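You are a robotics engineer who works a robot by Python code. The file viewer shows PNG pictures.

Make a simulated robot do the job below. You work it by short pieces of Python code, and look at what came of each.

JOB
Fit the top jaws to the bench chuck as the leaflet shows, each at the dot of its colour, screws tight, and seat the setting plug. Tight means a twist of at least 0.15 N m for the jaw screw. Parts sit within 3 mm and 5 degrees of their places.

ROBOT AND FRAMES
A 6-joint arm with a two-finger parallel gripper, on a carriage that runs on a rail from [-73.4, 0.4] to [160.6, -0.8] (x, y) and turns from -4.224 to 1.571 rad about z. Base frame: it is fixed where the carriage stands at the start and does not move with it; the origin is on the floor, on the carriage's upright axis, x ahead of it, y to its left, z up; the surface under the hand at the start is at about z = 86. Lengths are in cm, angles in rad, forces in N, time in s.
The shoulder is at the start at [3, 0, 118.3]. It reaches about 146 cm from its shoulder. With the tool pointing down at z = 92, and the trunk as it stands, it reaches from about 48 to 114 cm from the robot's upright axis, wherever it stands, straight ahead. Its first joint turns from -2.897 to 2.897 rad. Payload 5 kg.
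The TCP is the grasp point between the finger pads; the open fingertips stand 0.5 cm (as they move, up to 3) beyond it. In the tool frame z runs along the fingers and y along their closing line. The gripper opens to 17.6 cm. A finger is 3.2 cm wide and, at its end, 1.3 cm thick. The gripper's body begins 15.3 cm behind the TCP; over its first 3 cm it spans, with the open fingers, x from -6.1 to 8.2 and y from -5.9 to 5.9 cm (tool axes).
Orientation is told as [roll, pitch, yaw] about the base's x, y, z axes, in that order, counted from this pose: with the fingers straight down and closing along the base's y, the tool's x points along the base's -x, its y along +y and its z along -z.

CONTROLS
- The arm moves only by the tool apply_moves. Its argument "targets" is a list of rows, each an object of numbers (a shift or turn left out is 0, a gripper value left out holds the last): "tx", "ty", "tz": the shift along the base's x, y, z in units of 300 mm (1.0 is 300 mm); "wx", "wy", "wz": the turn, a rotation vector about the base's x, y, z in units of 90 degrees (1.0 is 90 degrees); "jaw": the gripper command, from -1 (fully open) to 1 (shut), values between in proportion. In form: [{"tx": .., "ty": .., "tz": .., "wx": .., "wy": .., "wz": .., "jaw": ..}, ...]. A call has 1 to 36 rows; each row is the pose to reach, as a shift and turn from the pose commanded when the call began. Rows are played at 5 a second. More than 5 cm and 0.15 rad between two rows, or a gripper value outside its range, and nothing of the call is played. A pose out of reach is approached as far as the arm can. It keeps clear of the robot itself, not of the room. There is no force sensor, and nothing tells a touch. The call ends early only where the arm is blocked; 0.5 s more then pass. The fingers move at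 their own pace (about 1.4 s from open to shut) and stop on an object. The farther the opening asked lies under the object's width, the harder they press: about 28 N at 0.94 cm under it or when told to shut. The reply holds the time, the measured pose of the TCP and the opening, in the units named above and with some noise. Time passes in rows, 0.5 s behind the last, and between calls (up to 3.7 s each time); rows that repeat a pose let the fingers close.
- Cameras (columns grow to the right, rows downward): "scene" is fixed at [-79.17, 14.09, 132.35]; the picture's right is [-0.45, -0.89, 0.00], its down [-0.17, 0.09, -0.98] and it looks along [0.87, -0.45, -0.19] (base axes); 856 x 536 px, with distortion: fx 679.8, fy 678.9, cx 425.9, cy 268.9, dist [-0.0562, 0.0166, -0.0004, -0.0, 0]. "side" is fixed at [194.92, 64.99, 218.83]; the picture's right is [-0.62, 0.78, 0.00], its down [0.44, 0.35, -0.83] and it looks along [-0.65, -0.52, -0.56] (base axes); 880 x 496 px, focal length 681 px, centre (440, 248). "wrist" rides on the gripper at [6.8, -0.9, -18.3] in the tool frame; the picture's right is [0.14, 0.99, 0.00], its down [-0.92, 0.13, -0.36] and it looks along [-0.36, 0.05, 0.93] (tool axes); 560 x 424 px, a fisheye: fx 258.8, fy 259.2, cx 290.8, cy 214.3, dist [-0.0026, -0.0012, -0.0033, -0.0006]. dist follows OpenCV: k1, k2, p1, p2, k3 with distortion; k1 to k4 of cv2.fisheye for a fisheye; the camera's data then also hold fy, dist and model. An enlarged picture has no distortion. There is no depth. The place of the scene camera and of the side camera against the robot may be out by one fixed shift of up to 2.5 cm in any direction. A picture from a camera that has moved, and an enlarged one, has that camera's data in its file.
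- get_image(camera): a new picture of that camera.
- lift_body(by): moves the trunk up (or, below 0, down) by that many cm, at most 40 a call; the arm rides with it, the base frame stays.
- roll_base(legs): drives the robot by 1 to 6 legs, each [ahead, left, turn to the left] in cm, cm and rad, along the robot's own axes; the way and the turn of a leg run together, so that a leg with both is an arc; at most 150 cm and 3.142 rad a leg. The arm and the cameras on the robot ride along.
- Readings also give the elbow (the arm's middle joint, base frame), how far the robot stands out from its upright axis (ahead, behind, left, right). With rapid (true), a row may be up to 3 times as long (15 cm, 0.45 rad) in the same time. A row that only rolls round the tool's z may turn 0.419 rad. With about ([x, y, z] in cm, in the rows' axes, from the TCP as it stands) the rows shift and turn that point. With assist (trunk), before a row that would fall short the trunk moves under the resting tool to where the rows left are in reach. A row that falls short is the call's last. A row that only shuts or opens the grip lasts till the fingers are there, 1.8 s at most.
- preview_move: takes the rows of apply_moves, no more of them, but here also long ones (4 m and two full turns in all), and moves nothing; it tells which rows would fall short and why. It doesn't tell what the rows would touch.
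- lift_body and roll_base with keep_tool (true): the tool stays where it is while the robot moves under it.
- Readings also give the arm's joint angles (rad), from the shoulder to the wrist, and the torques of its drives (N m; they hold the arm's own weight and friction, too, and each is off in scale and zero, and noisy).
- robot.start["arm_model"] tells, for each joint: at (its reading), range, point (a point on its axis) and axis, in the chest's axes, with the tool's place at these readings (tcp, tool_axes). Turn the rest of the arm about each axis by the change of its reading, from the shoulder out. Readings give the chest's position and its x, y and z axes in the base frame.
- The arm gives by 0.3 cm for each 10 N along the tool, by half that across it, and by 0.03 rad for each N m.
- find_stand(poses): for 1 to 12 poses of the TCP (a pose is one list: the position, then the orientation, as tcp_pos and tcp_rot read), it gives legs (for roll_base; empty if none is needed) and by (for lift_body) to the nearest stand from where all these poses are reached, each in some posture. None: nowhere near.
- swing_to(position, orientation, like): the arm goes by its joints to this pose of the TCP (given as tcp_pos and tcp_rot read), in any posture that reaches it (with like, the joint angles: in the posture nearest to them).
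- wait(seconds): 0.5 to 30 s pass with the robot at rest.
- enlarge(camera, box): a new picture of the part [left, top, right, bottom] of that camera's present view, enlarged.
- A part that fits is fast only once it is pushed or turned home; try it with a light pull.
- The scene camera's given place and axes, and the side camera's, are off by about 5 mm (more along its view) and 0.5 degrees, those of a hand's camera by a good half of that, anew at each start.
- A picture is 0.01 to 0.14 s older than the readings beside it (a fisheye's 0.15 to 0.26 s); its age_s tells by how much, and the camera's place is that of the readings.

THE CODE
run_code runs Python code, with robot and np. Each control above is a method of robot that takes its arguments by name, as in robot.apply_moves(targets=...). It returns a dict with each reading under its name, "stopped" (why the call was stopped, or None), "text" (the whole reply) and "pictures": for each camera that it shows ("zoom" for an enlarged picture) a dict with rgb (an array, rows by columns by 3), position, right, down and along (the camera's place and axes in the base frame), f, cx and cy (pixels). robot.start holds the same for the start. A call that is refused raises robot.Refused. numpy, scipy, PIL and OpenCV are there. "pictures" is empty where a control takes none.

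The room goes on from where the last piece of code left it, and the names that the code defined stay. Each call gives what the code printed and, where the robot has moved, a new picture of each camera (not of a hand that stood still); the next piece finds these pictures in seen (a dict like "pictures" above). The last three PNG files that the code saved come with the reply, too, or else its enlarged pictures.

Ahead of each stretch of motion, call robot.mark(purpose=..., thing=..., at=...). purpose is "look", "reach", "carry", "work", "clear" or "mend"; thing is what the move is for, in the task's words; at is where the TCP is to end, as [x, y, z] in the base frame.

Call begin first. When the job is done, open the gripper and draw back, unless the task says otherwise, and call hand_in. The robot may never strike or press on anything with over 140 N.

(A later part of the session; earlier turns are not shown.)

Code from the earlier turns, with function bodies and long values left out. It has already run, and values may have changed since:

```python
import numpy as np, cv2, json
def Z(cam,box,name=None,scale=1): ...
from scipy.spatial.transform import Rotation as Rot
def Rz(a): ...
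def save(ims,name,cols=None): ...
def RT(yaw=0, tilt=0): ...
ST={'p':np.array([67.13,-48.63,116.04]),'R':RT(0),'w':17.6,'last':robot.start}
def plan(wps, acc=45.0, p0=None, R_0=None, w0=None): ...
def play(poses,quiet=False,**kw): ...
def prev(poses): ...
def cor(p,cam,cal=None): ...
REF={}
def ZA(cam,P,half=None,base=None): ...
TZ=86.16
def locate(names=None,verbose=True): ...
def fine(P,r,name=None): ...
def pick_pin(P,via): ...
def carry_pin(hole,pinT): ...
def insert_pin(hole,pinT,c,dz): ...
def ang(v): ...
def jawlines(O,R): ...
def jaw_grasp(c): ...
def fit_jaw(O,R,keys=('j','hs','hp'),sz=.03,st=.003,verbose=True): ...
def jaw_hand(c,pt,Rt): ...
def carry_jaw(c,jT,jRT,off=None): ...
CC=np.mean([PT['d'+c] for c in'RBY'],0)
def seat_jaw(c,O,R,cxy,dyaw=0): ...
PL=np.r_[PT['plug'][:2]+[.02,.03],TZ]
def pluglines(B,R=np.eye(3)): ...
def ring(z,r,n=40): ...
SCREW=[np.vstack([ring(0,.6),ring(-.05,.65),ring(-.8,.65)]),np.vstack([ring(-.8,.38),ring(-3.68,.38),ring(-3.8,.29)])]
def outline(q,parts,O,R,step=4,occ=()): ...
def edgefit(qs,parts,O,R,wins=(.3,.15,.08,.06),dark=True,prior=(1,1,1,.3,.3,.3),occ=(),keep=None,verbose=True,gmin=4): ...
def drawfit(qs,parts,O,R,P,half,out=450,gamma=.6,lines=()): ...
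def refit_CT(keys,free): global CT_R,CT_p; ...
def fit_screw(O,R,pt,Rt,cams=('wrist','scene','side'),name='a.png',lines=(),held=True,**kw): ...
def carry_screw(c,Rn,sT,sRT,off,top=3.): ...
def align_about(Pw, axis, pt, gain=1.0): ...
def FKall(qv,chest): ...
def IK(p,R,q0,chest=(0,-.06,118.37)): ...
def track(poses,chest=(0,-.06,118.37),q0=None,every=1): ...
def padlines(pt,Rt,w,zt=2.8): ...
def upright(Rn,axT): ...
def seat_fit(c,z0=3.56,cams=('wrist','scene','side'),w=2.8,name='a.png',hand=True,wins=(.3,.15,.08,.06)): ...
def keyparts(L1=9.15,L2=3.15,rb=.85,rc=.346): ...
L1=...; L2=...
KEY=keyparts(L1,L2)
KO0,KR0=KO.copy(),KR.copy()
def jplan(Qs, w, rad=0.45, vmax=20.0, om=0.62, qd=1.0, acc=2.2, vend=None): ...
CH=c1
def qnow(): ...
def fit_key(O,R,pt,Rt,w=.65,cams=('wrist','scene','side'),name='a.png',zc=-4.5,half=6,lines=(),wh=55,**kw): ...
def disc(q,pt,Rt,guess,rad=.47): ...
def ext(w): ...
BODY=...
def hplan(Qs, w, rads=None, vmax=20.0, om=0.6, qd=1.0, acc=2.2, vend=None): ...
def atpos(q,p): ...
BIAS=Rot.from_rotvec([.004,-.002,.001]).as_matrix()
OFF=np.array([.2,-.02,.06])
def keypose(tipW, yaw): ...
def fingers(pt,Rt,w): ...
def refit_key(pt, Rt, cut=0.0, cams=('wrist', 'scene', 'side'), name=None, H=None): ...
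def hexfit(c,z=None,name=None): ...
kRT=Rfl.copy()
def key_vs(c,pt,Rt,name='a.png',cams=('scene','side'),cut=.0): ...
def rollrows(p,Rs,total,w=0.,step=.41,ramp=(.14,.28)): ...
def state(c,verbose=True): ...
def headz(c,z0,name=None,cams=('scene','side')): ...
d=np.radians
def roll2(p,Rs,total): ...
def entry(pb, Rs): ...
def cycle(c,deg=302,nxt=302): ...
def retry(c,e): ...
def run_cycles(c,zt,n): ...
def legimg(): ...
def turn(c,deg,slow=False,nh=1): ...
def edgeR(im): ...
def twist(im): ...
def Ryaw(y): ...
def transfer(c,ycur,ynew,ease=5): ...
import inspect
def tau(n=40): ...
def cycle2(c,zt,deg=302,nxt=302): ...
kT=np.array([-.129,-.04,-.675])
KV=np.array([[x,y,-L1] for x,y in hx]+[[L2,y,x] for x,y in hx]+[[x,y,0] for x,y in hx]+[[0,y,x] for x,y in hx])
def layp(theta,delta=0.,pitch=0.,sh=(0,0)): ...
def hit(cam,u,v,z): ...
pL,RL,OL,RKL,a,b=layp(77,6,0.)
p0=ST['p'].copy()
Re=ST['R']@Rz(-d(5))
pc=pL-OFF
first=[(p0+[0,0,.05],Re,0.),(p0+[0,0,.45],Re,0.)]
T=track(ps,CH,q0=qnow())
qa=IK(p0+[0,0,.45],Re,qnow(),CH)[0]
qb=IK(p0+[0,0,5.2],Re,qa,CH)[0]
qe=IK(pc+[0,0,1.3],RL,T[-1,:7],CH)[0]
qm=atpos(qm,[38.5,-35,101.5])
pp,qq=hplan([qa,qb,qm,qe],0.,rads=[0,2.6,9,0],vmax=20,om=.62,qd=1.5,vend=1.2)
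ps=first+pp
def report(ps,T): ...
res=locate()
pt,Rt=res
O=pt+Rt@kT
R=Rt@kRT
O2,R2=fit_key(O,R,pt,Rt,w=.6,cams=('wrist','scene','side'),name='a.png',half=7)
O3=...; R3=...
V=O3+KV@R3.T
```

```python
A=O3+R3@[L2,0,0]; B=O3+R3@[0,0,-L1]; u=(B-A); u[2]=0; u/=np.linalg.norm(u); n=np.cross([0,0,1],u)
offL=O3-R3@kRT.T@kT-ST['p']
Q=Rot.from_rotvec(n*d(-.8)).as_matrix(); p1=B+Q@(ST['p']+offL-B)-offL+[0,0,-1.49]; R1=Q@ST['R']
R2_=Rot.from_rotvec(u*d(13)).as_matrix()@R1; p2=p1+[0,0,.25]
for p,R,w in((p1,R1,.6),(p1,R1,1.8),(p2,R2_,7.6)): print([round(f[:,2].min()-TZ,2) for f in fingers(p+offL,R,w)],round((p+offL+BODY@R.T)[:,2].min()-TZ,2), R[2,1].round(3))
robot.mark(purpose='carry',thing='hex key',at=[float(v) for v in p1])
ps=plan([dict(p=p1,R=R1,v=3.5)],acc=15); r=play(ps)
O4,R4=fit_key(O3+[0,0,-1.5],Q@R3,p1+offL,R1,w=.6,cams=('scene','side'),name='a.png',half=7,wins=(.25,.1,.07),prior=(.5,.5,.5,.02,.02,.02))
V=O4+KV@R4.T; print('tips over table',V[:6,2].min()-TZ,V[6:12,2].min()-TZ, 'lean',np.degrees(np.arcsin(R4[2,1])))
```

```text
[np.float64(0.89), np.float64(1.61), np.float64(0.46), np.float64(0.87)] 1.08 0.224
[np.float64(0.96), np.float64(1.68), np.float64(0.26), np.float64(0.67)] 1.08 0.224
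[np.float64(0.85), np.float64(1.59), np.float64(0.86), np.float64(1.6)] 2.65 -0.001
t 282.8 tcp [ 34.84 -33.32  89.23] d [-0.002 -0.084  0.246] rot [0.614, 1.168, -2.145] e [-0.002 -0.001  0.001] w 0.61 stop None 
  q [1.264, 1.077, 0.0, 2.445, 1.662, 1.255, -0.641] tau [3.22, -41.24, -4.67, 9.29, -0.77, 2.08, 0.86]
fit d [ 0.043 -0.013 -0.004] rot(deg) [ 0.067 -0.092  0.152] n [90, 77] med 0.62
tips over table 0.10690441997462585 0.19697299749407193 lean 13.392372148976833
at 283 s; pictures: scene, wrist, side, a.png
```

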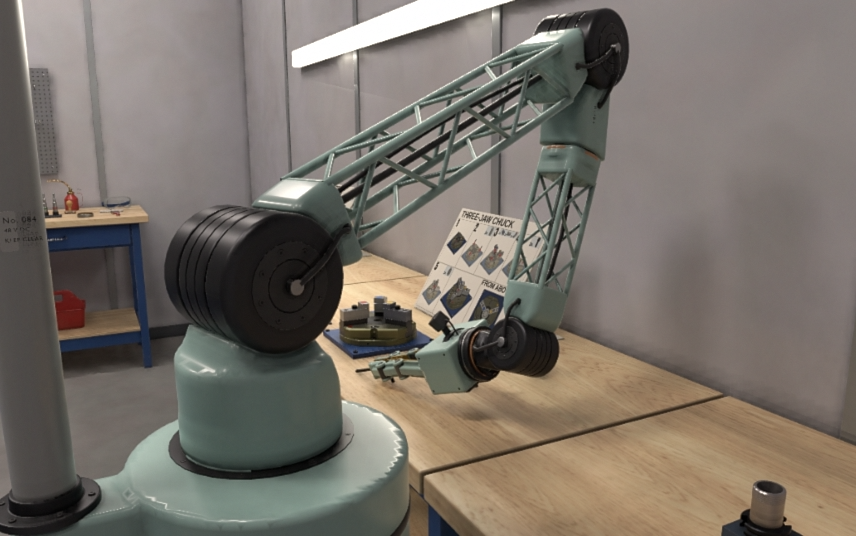

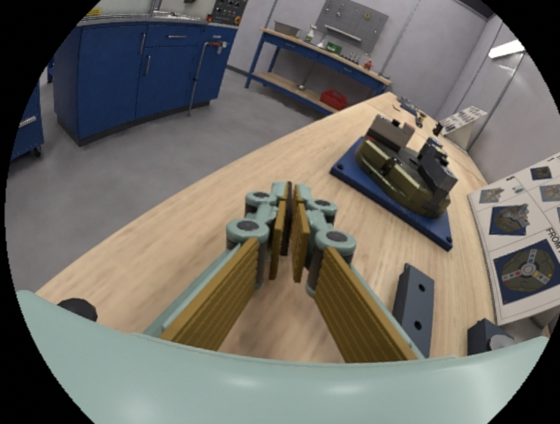

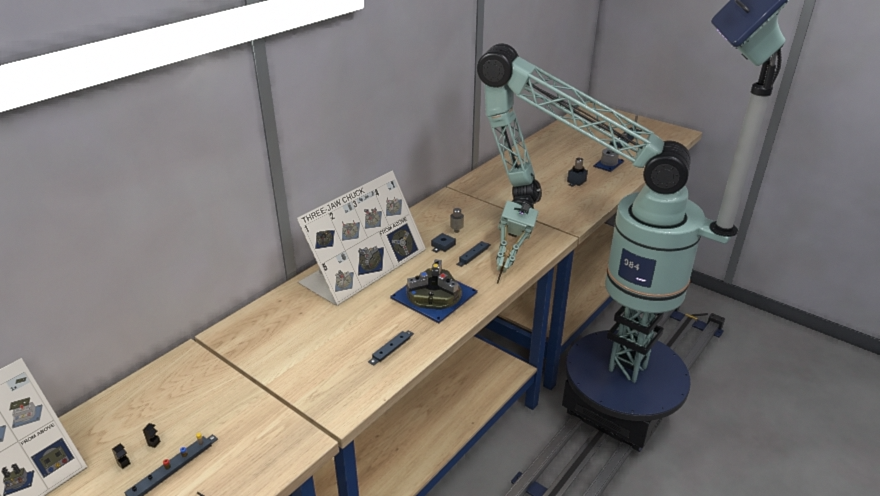

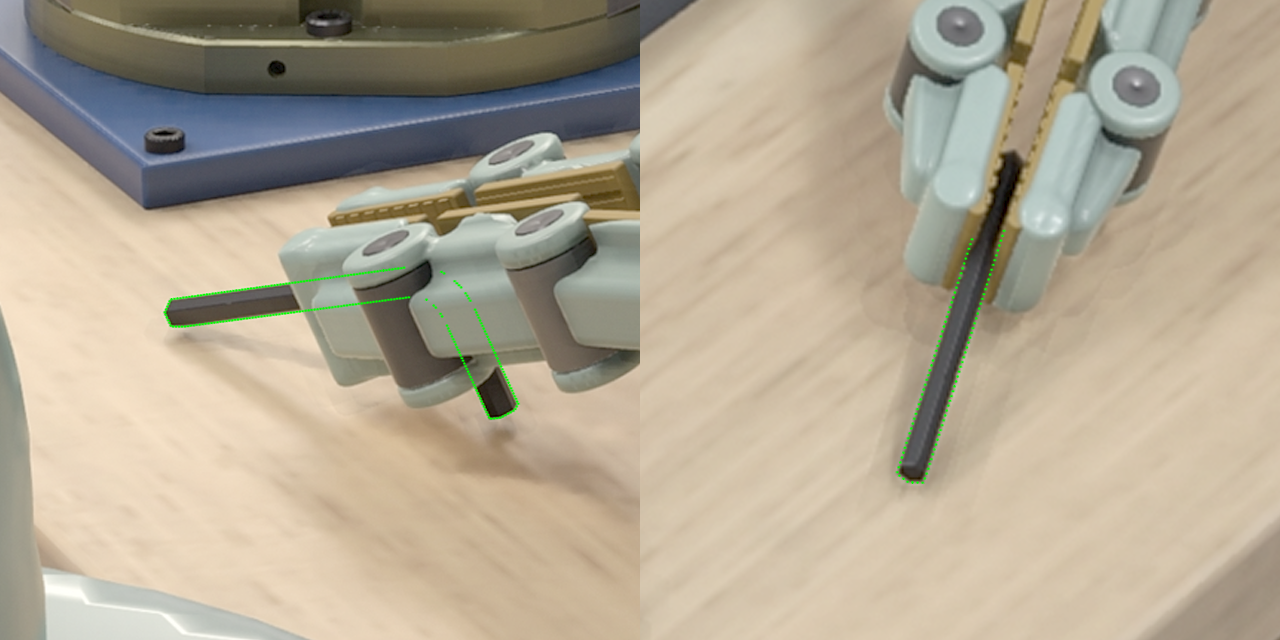

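```python
p1b=p1+[0,0,-.1]; p2=p1+[0,0,.1]
robot.mark(purpose='clear',thing='hex key',at=[float(v) for v in p2])
def sl(Ra,Rb,s): return Rot.from_rotvec(Rot.from_matrix(Rb@Ra.T).as_rotvec()*s).as_matrix()@Ra
ps=[(p1b,R1,0.),(p1b,R1,1.7)]+[(p1b+(p2-p1b)*min(1,s*1.3),sl(R1,R2_,min(1,s*1.5)),1.7+5.9*s) for s in (.2,.4,.6,.8,1.)]
r=play(ps)
Of=KO0+[0,0,0]; Rf=Rz(d(6))@KR0; mid=KO0+KR0@[L2*.13,0,-L1*.37]; Of=mid-Rf@[L2*.13,0,-L1*.37]
save(drawfit([ZA(c,mid,half=70 if c=='wrist' else None) for c in('wrist','scene','side')],KEY,KO0,KR0,mid,8,out=640),'a.png')
```

```text
t 284.8 tcp [ 34.87 -33.31  89.2 ] d [ 0.028 -0.074  0.116] rot [0.01, 1.235, -2.714] e [-0.003 -0.003 -0.003] w 7.55 stop None 
  q [1.258, 1.056, 0.0, 2.402, 1.58, 1.218, -0.339] tau [5.55, -39.99, -5.8, 8.32, -0.8, 1.9, 0.38]
at 285 s; pictures: scene, wrist, side, a.png
```

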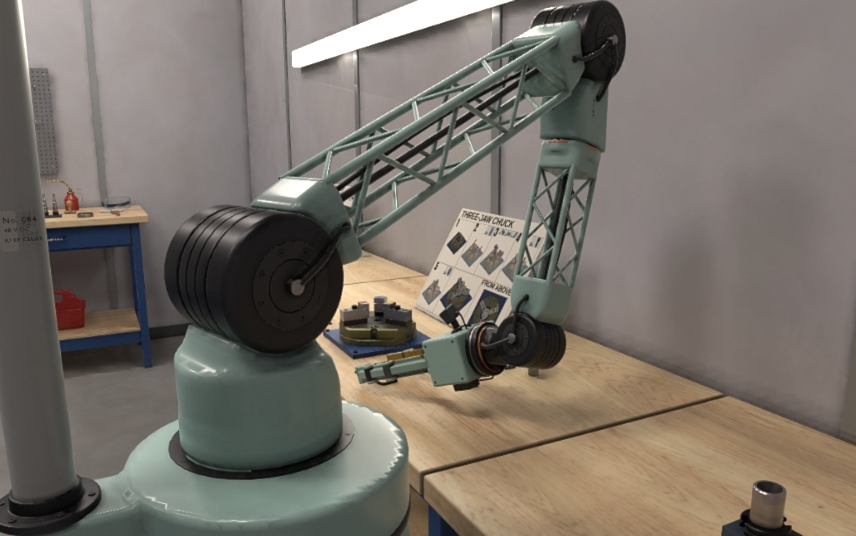

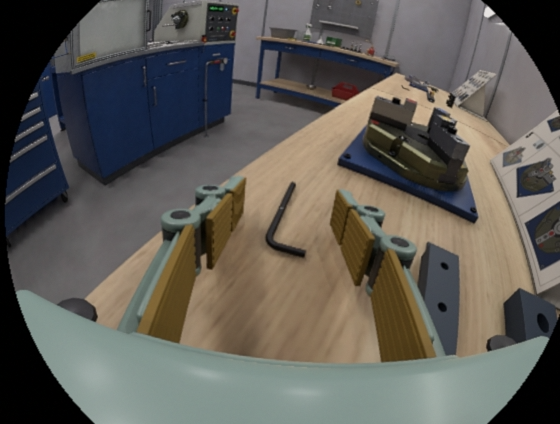

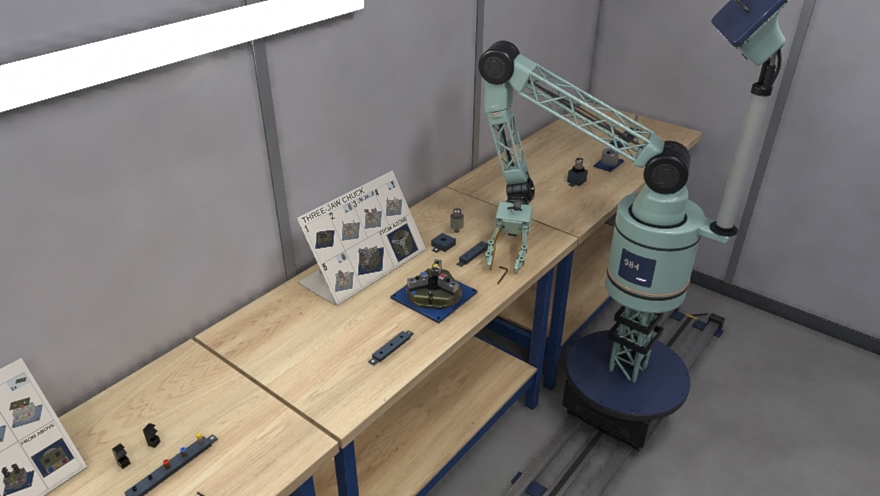

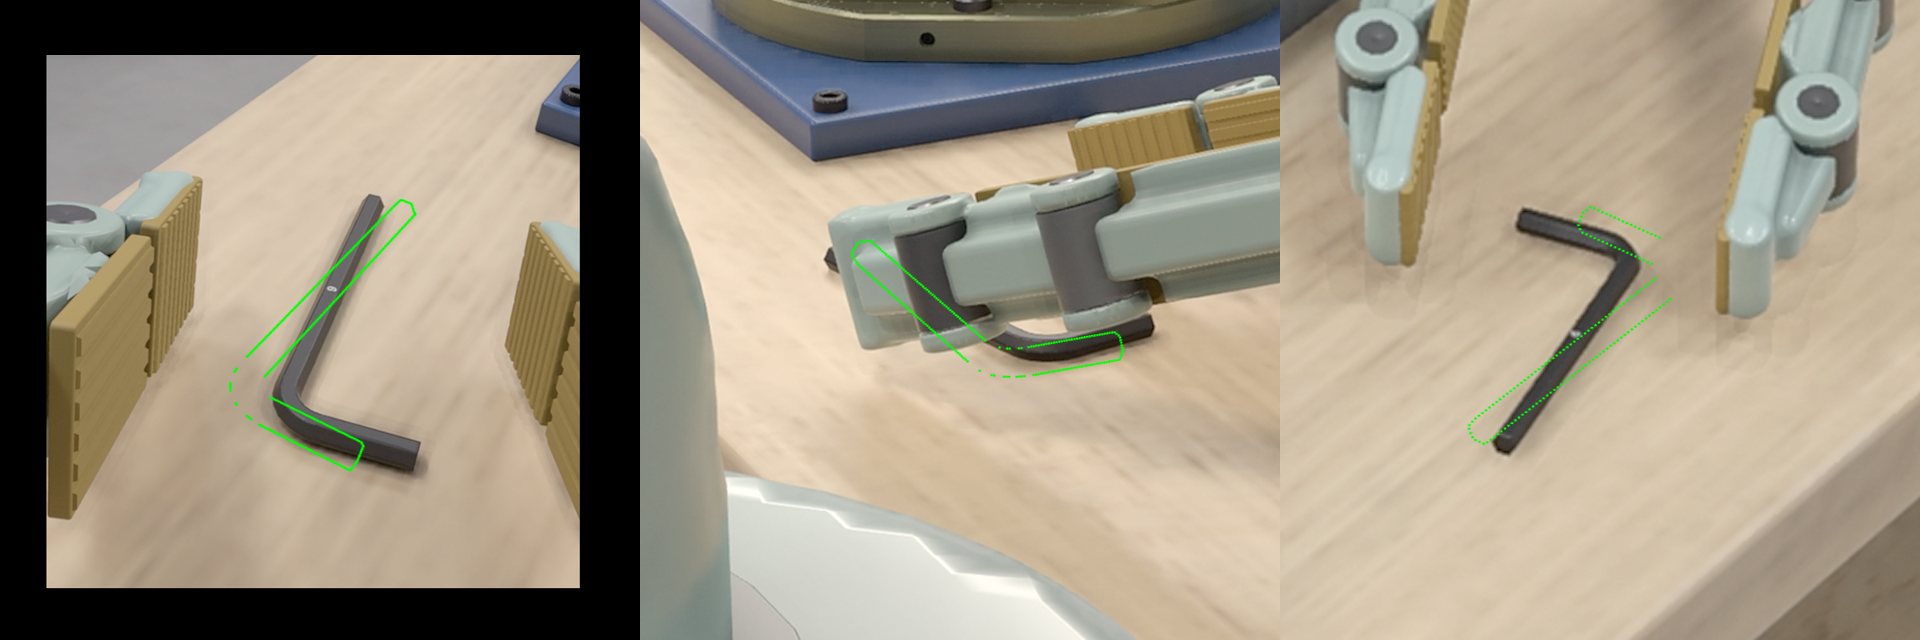

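```python
O5,R5=edgefit([ZA('side',mid)],KEY,KO0+[.3,-1.1,0],Rz(d(13))@KR0,wins=(.5,.25,.1),prior=(1,1,.01,.001,.001,.3))
print('key',O5,np.degrees(Rot.from_matrix(R5@KR0.T).as_rotvec()),'mid shift',O5+R5@[L2*.13,0,-L1*.37]-mid)
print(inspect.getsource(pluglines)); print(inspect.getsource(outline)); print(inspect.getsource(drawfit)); print(type(SCREW),[np.shape(p) for p in SCREW]); print(PL,[k for k in REF if 'plug' in k],[ (type(REF[k]), len(REF[k])) for k in REF if 'plug' in k])
z=Z('side',[296,165,436,310]); save(z['rgb'],'a.png')
z=ZA('side',[25.26,-60.6,91]); save(z['rgb'],'b.png')
```

```text
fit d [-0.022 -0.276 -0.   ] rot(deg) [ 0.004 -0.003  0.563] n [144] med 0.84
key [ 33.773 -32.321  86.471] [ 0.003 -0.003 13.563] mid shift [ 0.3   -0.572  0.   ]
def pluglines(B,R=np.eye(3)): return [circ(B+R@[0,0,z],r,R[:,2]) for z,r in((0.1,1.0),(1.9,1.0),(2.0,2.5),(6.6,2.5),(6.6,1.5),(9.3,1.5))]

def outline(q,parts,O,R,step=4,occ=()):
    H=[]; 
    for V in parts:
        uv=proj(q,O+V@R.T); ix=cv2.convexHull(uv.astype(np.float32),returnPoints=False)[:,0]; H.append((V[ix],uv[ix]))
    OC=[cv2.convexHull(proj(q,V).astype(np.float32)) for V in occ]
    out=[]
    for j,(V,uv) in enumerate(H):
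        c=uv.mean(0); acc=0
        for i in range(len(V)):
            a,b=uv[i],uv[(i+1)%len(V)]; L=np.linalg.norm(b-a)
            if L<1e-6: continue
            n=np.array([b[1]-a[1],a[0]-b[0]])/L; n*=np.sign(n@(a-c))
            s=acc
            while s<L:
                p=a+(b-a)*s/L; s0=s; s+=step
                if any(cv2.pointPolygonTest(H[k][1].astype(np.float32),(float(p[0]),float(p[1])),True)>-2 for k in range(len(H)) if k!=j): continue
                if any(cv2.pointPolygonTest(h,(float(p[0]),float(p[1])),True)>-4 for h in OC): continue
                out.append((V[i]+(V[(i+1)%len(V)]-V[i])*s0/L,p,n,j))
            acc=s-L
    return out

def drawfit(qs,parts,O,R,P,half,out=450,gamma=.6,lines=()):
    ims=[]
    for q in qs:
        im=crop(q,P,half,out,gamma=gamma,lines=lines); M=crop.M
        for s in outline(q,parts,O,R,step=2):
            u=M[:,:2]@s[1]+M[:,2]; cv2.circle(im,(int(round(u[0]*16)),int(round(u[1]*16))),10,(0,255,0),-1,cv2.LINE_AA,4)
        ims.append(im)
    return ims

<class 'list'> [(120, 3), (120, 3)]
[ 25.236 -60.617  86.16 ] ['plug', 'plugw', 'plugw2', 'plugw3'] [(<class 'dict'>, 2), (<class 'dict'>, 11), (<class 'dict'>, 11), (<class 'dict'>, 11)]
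at 285 s; pictures: a.png, b.png
```

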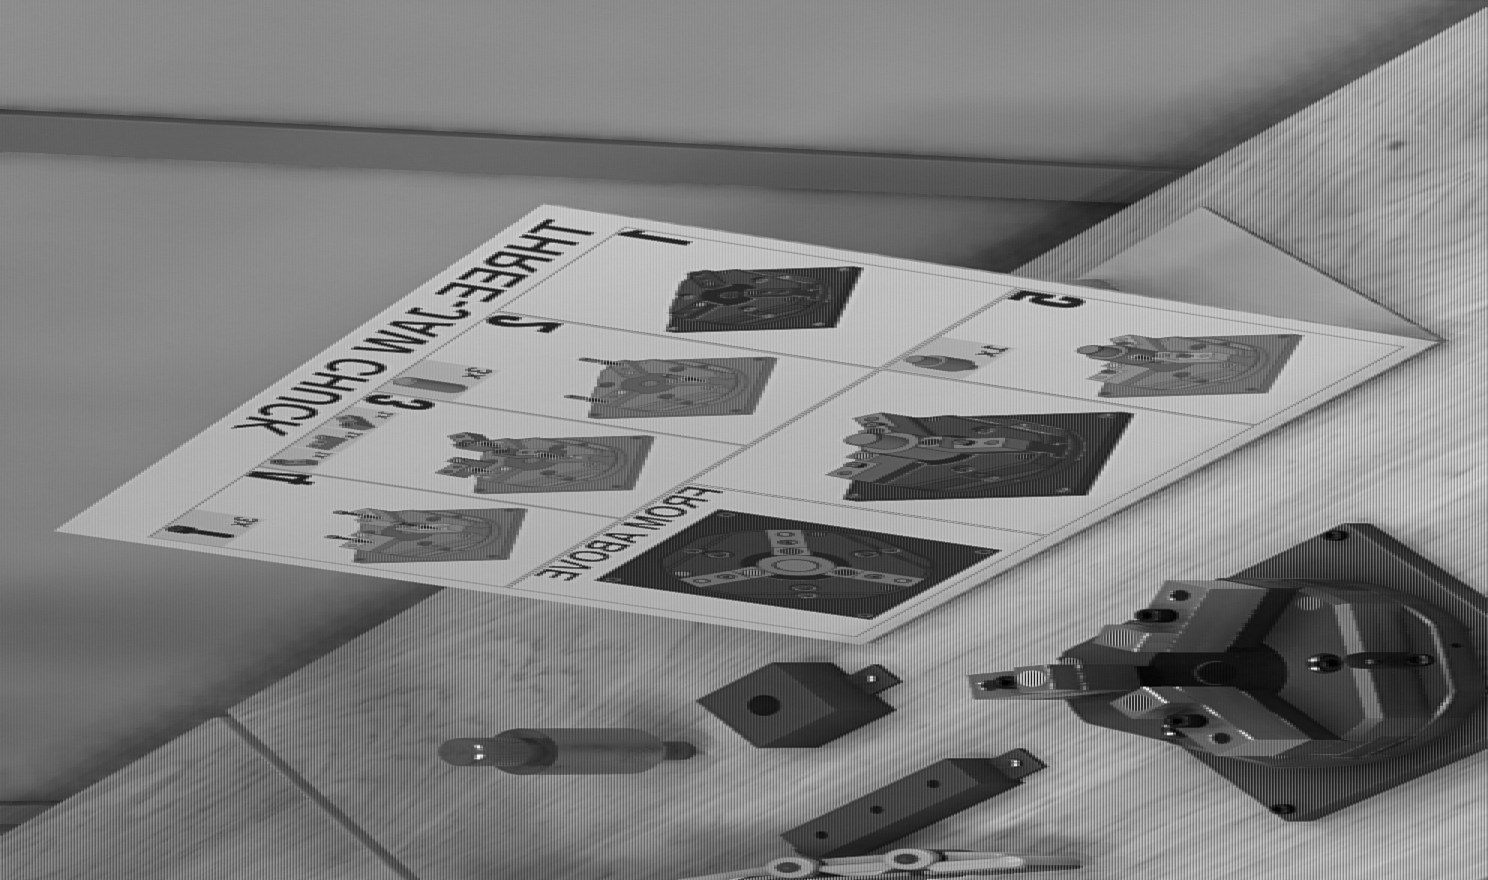

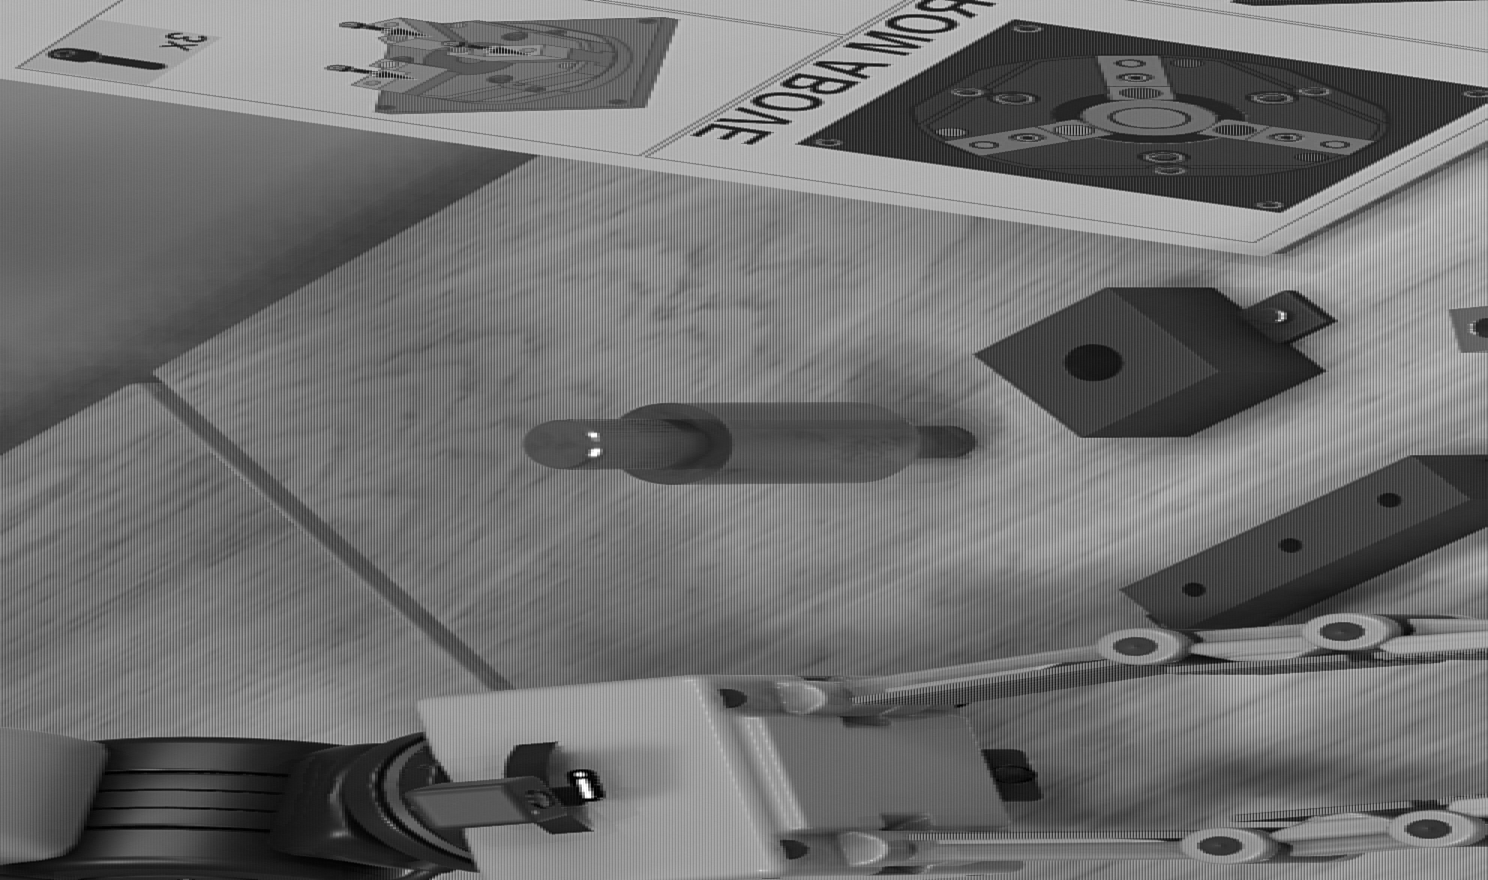

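```python
def cyl(prof,n=48):
    a=np.linspace(0,2*np.pi,n,endpoint=False); return np.vstack([np.c_[r*np.cos(a),r*np.sin(a),np.full(n,z)] for z,r in prof])
def plugm(zs=2.0,zb=6.7,zt=9.4,rs=1.0,rb=2.5,rk=1.5,ch=.25):
    return [cyl([(0,rs-.12),(.12,rs),(zs,rs)]),cyl([(zs,rb-ch),(zs+ch,rb),(zb,rb)]),cyl([(zb,rk),(zt-.12,rk),(zt,rk-.12)])]
PLUG=plugm(); print(REF['plug'].keys(),REF['plugw'].keys())
qsP=[REF['plug'][k] for k in REF['plug']]; qsP=[q if 'raw' in q else cor(q,k) for k,q in REF['plug'].items()]+[ZA('side',PL+[0,0,4.5])]+[REF[k] for k in('plugw','plugw2','plugw3')]
OP,RP=edgefit(qsP,PLUG,PL,np.eye(3),wins=(.25,.15,.1),dark=False,prior=(1,1,.01,1e-3,1e-3,1e-4)); print(OP)
ims=drawfit(qsP,PLUG,OP,RP,OP+[0,0,4.7],5.6,out=620); save(ims[:3],'a.png'); save(ims[3:],'b.png')
z=Z('side',[325,250,395,300]); save([z['rgb']],'c.png')
```

```text
dict_keys(['scene', 'side']) dict_keys(['position', 'right', 'down', 'along', 'f', 'cx', 'cy', 'age_s', 'rgb', 'raw', 'cam'])
fit d [-0.082 -0.062  0.002] rot(deg) [-0.216  0.363 -0.   ] n [331, 183, 175, 436, 102, 259] med 1.11
[ 25.154 -60.678  86.162]
at 285 s; pictures: a.png, b.png, c.png
```

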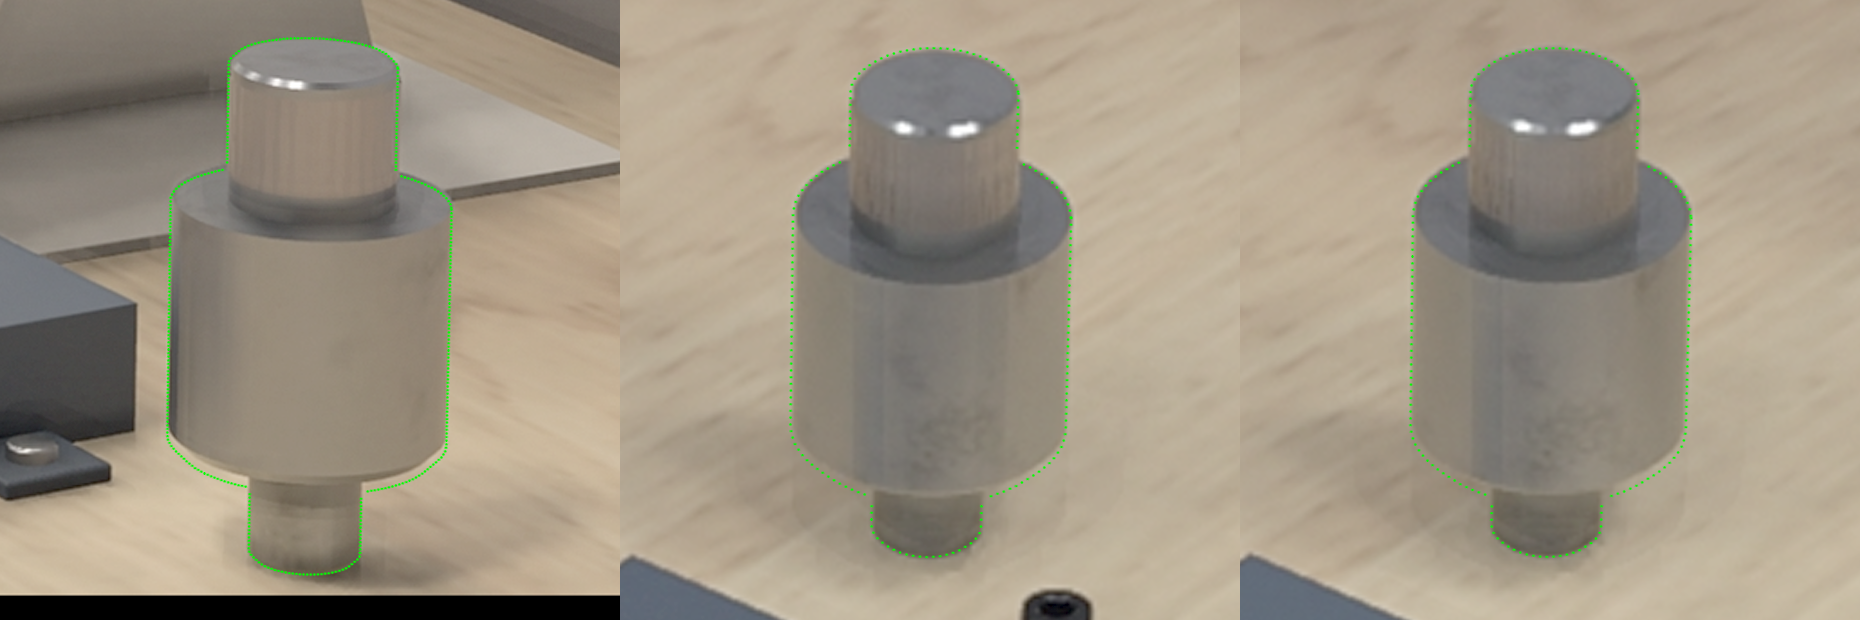

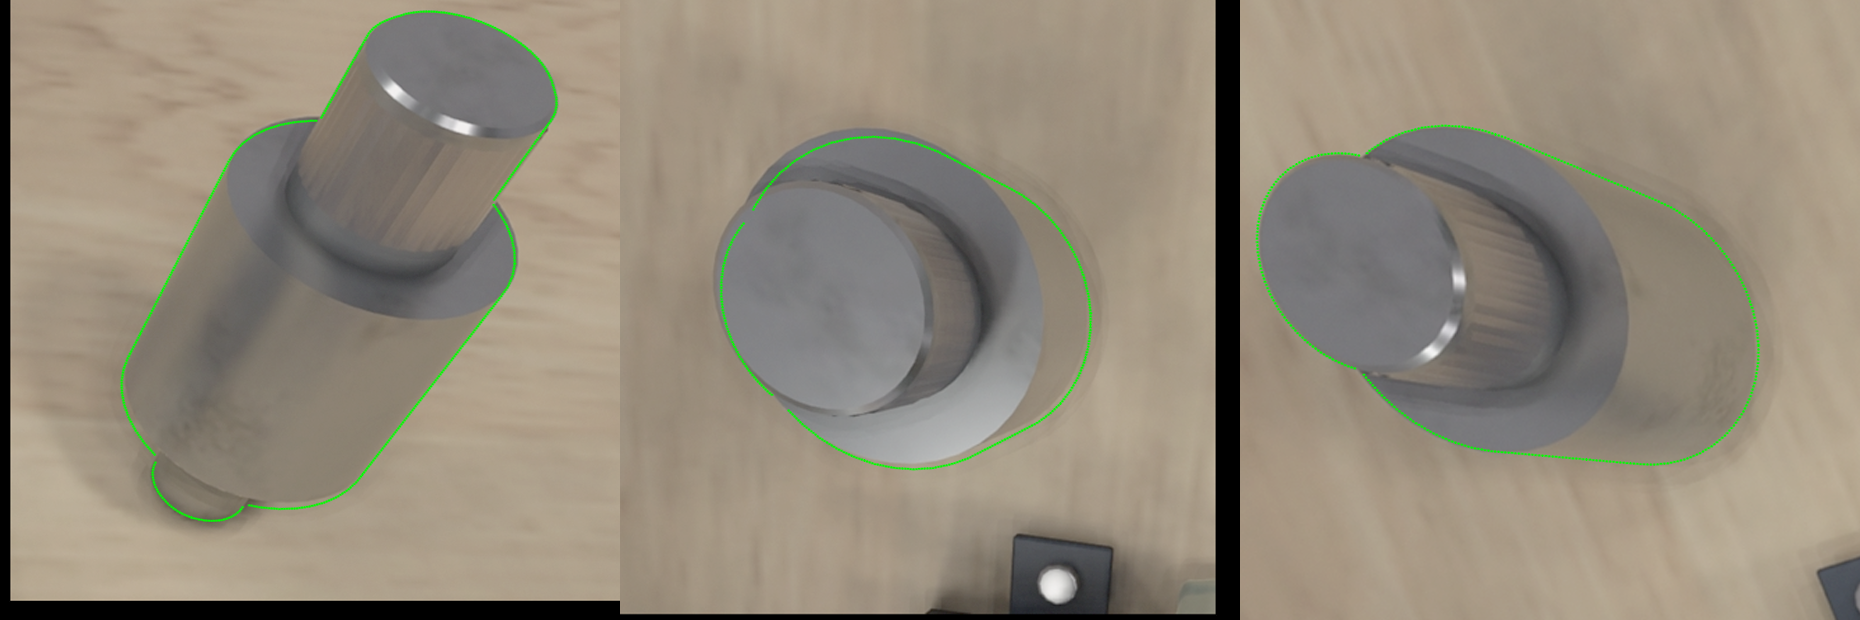

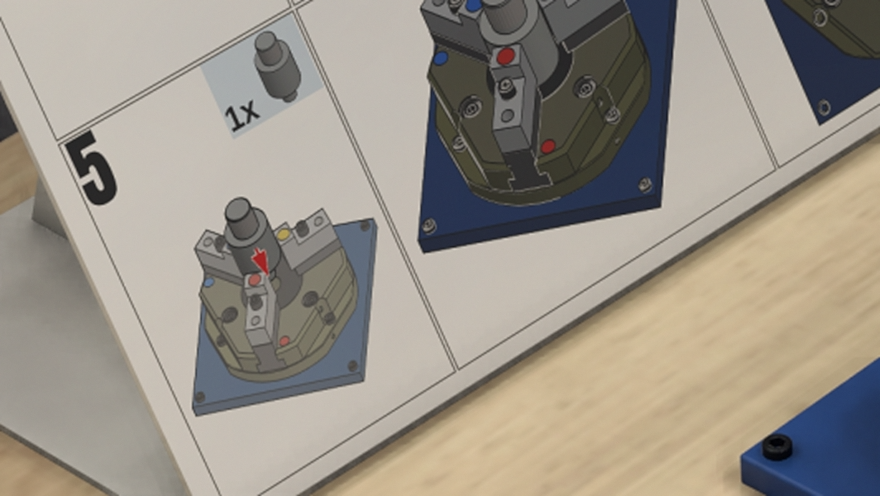

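```python
PLUG=plugm(zs=2.2,zb=6.77,zt=9.38,ch=.22)
OP,RP=edgefit(qsP[:3]+[qsP[3],qsP[5]],PLUG,OP,np.eye(3),wins=(.15,.1,.07),dark=False,prior=(1,1,.01,1e-5,1e-5,1e-5)); print(OP)
OPf,_=edgefit(qsP[:3],PLUG,OP,np.eye(3),wins=(.15,.1,.07),dark=False,prior=(1,1,.01,1e-5,1e-5,1e-5)); print(OPf)
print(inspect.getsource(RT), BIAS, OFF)
RG=RT(d(-155),0) ; print(RG.round(3),np.degrees(ang(-RG[:,0])))
pG=np.r_[OP[:2],96.15]-OFF
qa=qnow(); qb=IK(ST['p']+[-.5,-.5,4],ST['R'],qa,CH)[0]
qe=IK(pG+[0,0,.6],RG,np.array([1.05,.4,0,2.1,0,.65,1.5]),CH)[0]; qd_=IK(pG+[0,0,8],RG,qe,CH)[0]
qm=atpos(qb+(qd_-qb)*.45,[30,-45,102.5])
pp,qq=hplan([qa,qb,qm,qd_,qe],7.6,rads=[0,2,8,4,0],vmax=22,om=.62,qd=1.5,vend=1.3)
ws=np.interp(np.arange(len(pp)),[3,9],[7.6,5.4]); ps=[(p,R,w) for (p,R,_),w in zip(pp,ws)]
T=track(ps,CH,q0=qa); PV=np.vstack(PLUG)+OP
def boxd(P,lo,hi): return np.linalg.norm(np.maximum(np.maximum(lo-P,P-hi),0),axis=1).min()
for (p,R,w),t in zip(ps,T):
    L=(PV-p-OFF)@R; F=np.vstack(fingers(p+OFF,R,w)); B=p+BODY@R.T
    df=min(boxd(L,np.array([-1.85,w/2,-15]),np.array([1.85,w/2+2.7,2.95])),boxd(L,np.array([-1.85,-w/2-2.7,-15]),np.array([1.85,-w/2,2.95])))
    print(p.round(1),t.round(2)[[0,1,3,4,5,6,8]],'fing z %.1f body z %.1f'%(F[:,2].min(),B[:,2].min()),'to plug: fing %.1f body %.1f'%(df,boxd(L,np.array([-7,-7,-40]),np.array([9,7,-15]))))
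prev(ps)
```

```text
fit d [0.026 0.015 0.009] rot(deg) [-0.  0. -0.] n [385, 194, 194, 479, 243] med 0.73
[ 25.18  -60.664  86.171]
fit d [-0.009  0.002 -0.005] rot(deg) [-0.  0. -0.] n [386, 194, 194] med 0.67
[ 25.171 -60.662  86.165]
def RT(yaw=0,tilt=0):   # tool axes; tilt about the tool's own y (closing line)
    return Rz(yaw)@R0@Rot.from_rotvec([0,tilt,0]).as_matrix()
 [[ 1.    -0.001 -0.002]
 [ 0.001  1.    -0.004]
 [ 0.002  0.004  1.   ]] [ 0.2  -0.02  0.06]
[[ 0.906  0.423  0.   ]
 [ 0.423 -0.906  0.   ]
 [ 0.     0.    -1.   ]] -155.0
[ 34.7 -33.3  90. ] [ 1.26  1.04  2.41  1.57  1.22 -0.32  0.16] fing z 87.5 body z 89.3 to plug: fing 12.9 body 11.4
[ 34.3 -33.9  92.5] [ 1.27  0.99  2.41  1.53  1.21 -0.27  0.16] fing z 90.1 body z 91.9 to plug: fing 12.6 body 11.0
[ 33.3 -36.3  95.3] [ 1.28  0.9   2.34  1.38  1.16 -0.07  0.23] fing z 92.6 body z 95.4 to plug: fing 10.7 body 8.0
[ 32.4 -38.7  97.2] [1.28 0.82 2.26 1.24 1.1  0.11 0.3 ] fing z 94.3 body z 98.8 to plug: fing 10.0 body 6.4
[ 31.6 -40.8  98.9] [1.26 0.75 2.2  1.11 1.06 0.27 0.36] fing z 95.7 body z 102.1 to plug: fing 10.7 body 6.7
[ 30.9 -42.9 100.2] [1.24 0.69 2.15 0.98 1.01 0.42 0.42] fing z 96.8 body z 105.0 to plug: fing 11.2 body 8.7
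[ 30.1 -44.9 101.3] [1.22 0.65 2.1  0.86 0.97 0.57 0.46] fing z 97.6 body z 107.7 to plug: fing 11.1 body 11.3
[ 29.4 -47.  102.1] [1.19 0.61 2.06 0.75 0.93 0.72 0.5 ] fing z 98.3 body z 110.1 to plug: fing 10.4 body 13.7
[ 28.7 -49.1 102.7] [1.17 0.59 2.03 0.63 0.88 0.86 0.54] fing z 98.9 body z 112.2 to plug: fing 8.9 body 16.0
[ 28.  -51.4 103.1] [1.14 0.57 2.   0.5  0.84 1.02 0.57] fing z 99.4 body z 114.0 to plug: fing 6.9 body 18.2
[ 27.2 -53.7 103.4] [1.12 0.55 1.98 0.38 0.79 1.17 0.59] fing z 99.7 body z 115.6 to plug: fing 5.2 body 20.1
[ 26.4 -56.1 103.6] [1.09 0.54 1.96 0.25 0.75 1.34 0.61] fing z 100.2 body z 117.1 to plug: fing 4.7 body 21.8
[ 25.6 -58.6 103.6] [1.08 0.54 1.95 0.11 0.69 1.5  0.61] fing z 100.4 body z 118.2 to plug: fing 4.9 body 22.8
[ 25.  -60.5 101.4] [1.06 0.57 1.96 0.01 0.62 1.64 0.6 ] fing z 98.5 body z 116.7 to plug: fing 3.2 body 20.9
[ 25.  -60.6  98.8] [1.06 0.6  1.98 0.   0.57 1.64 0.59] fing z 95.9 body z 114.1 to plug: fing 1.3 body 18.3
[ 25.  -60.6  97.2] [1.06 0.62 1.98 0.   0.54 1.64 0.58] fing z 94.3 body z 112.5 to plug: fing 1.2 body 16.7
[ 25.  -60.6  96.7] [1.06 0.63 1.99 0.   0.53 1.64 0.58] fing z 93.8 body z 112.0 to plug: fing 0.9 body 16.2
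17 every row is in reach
at 285 s; pictures: scene, wrist, side
```

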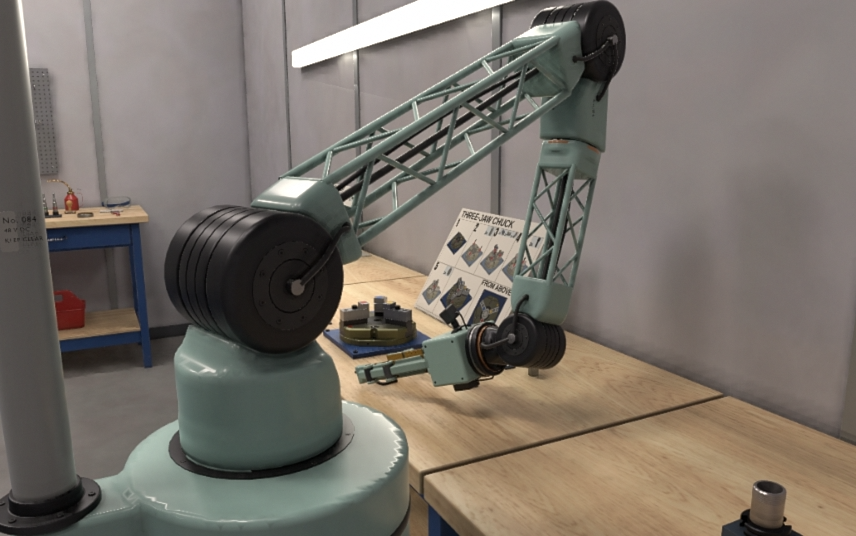

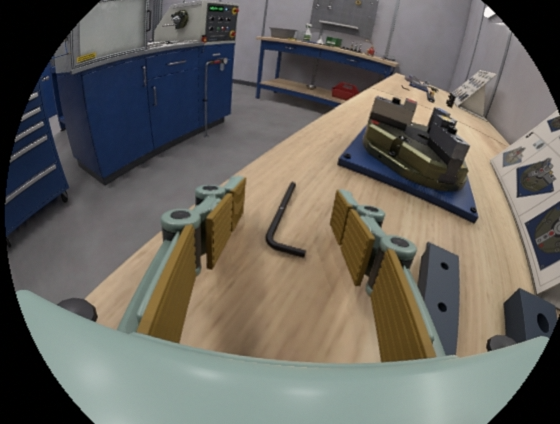

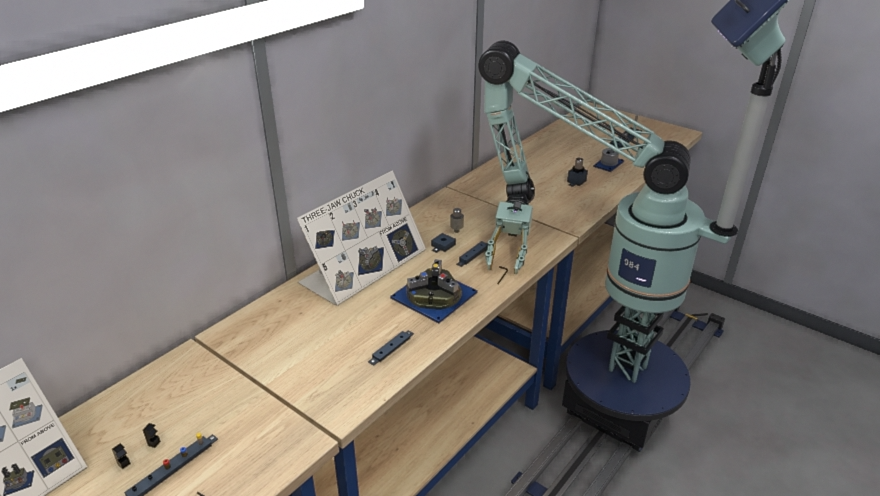

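```python
robot.mark(purpose='reach',thing='setting plug',at=[float(v) for v in pG])
r=play(ps+[ps[-1]])
pt,Rt=locate()
qw=ZA('wrist',OP+[0,0,7],half=60)
Ow,Rw=edgefit([qw],PLUG,OP,np.eye(3),wins=(.3,.15,.08),dark=False,prior=(1,1,.01,1e-5,1e-5,1e-5),occ=fingers(pt,Rt,5.4)); print('plug in tool',Rt.T@(Ow+[0,0,8]-pt), Ow)
qs=[qw]+[ZA(c,OP+[0,0,7]) for c in('scene','side')]
L=[np.vstack([f[[0,2,6,4,0]]]) for f in fingers(pt,Rt,r['grip_width'])[::2]]
save(drawfit(qs,PLUG,Ow,Rw,OP+[0,0,7],6,out=620,lines=L),'a.png')
```

```text
t 288.6 tcp [ 24.96 -60.79  96.82] d [-0.02  -0.146  0.13 ] rot [0.0, 0.0, -2.702] e [-0.     0.     0.003] w 5.36 stop None 
  q [1.063, 0.627, 0.0, 1.983, 0.0, 0.532, 1.639] tau [3.2, -40.29, -3.84, -13.22, 0.18, -0.91, 1.18]
loc ['r2a', 'r2b', 'r2c', 'blk'] e 0.83 dx [ 0.093 -0.159  0.102] [ 1.048 -1.288  0.601] 
  tool [ 25.207 -60.755  96.864] -cmd [ 0.226 -0.112  0.174] rot-cmd(mrad) [-6.015 -1.299  3.722]
fit d [-0.014  0.036  0.001] rot(deg) [-0. -0. -0.] n [242] med 0.29
plug in tool [ 0.021 -0.149  2.692] [ 25.166 -60.628  86.171]
at 289 s; pictures: scene, wrist, side, a.png
```

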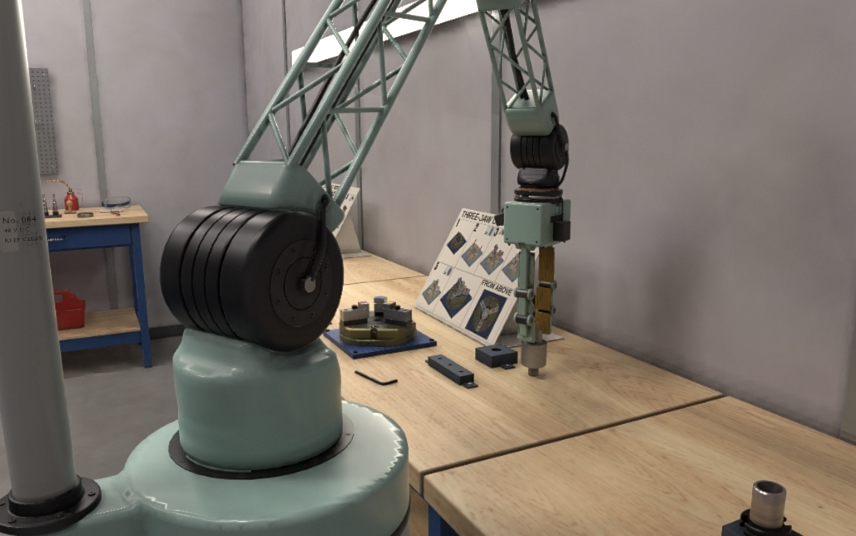

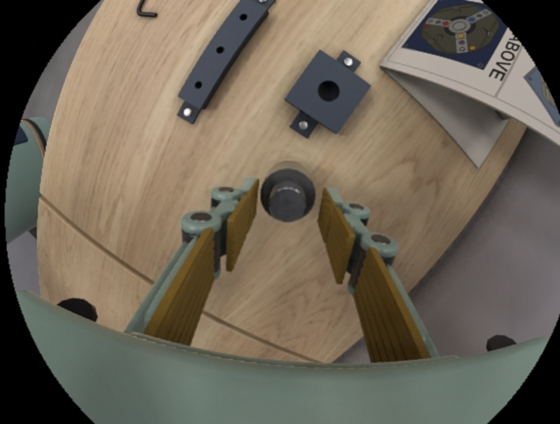

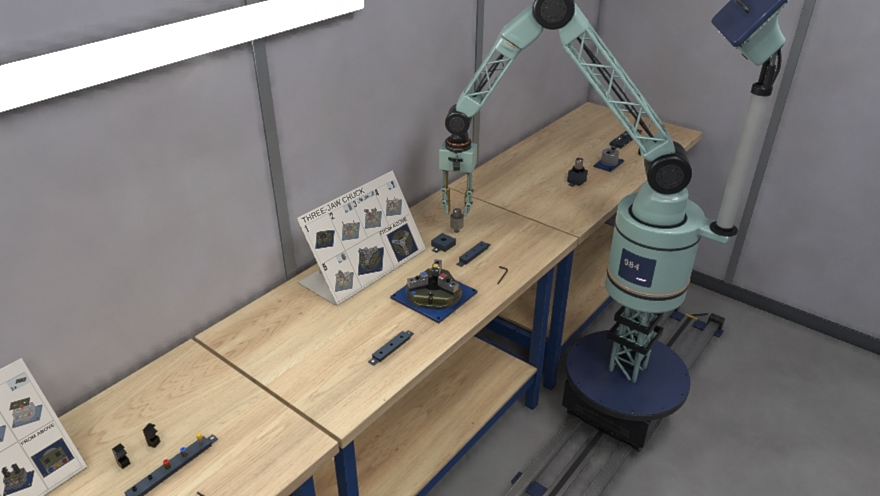

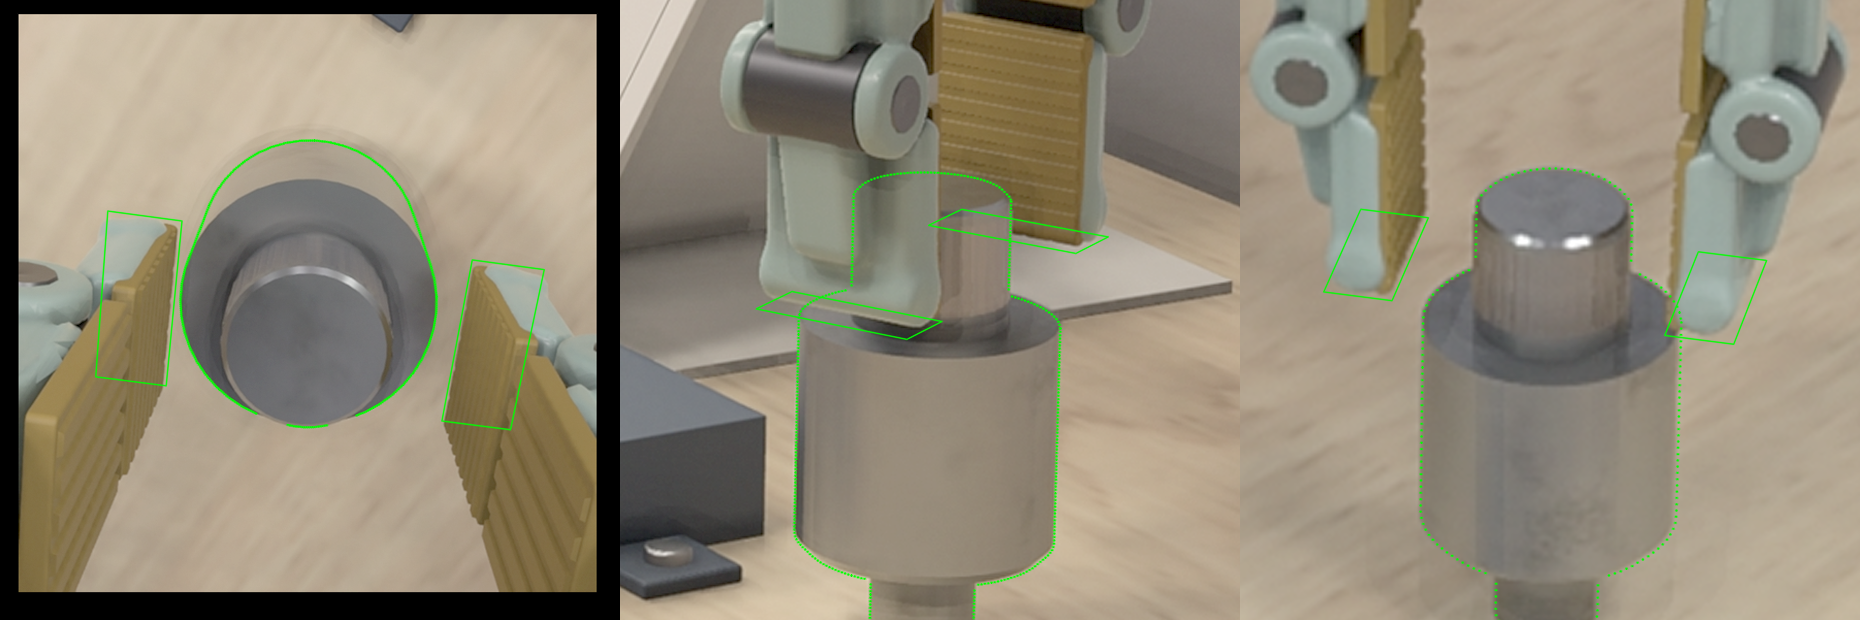

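```python
Rg=Rot.from_rotvec([.005,.0015,0]).as_matrix()@ST['R']; pg=ST['p']+Rt@[.02,-.11,0]+[0,0,-.72]
robot.mark(purpose='reach',thing='setting plug',at=[float(v) for v in pg])
r=play([((ST['p']+pg)/2+[0,0,-.1],Rg,4.8),(pg,Rg,4.0),(pg,Rg,0.)])
pt,Rt=locate()
qs=[ZA('wrist',OP+[0,0,7],half=60)]+[ZA(c,OP+[0,0,5]) for c in('scene','side')]
Og,Rgp=edgefit(qs,PLUG,OP,np.eye(3),wins=(.2,.1,.07),dark=False,prior=(1,1,.01,.05,.05,1e-5),occ=fingers(pt,Rt,3)); plT=Rt.T@(Og-pt); plR=Rt.T@Rgp; print(plT,plR[:,2])
save(drawfit(qs,PLUG,Og,Rgp,OP+[0,0,5],6,out=620),'a.png')
```

```text
t 289.7 tcp [ 25.04 -60.59  96.19] d [ 0.089 -0.054  0.221] rot [0.0, 0.0, -2.702] e [-0.005 -0.002  0.003] w 2.99 stop None 
  q [1.063, 0.634, 0.0, 1.988, -0.002, 0.52, 1.641] tau [5.24, -40.05, -3.77, -12.22, 0.3, -0.57, 1.0]
loc ['r2a', 'r2b', 'r2c', 'blk'] e 0.92 dx [ 0.194 -0.154 -0.018] [ 2.49  -0.722 -1.236] 
  tool [ 25.197 -60.616  96.154] -cmd [ 0.246 -0.08   0.184] rot-cmd(mrad) [-12.591  -2.289   3.327]
fit d [0.028 0.006 0.033] rot(deg) [-0.286 -0.162 -0.   ] n [103, 249, 125] med 0.50
[ 0.017 -0.029  9.95 ] [-0.003  0.001 -1.   ]
at 290 s; pictures: scene, wrist, side, a.png
```

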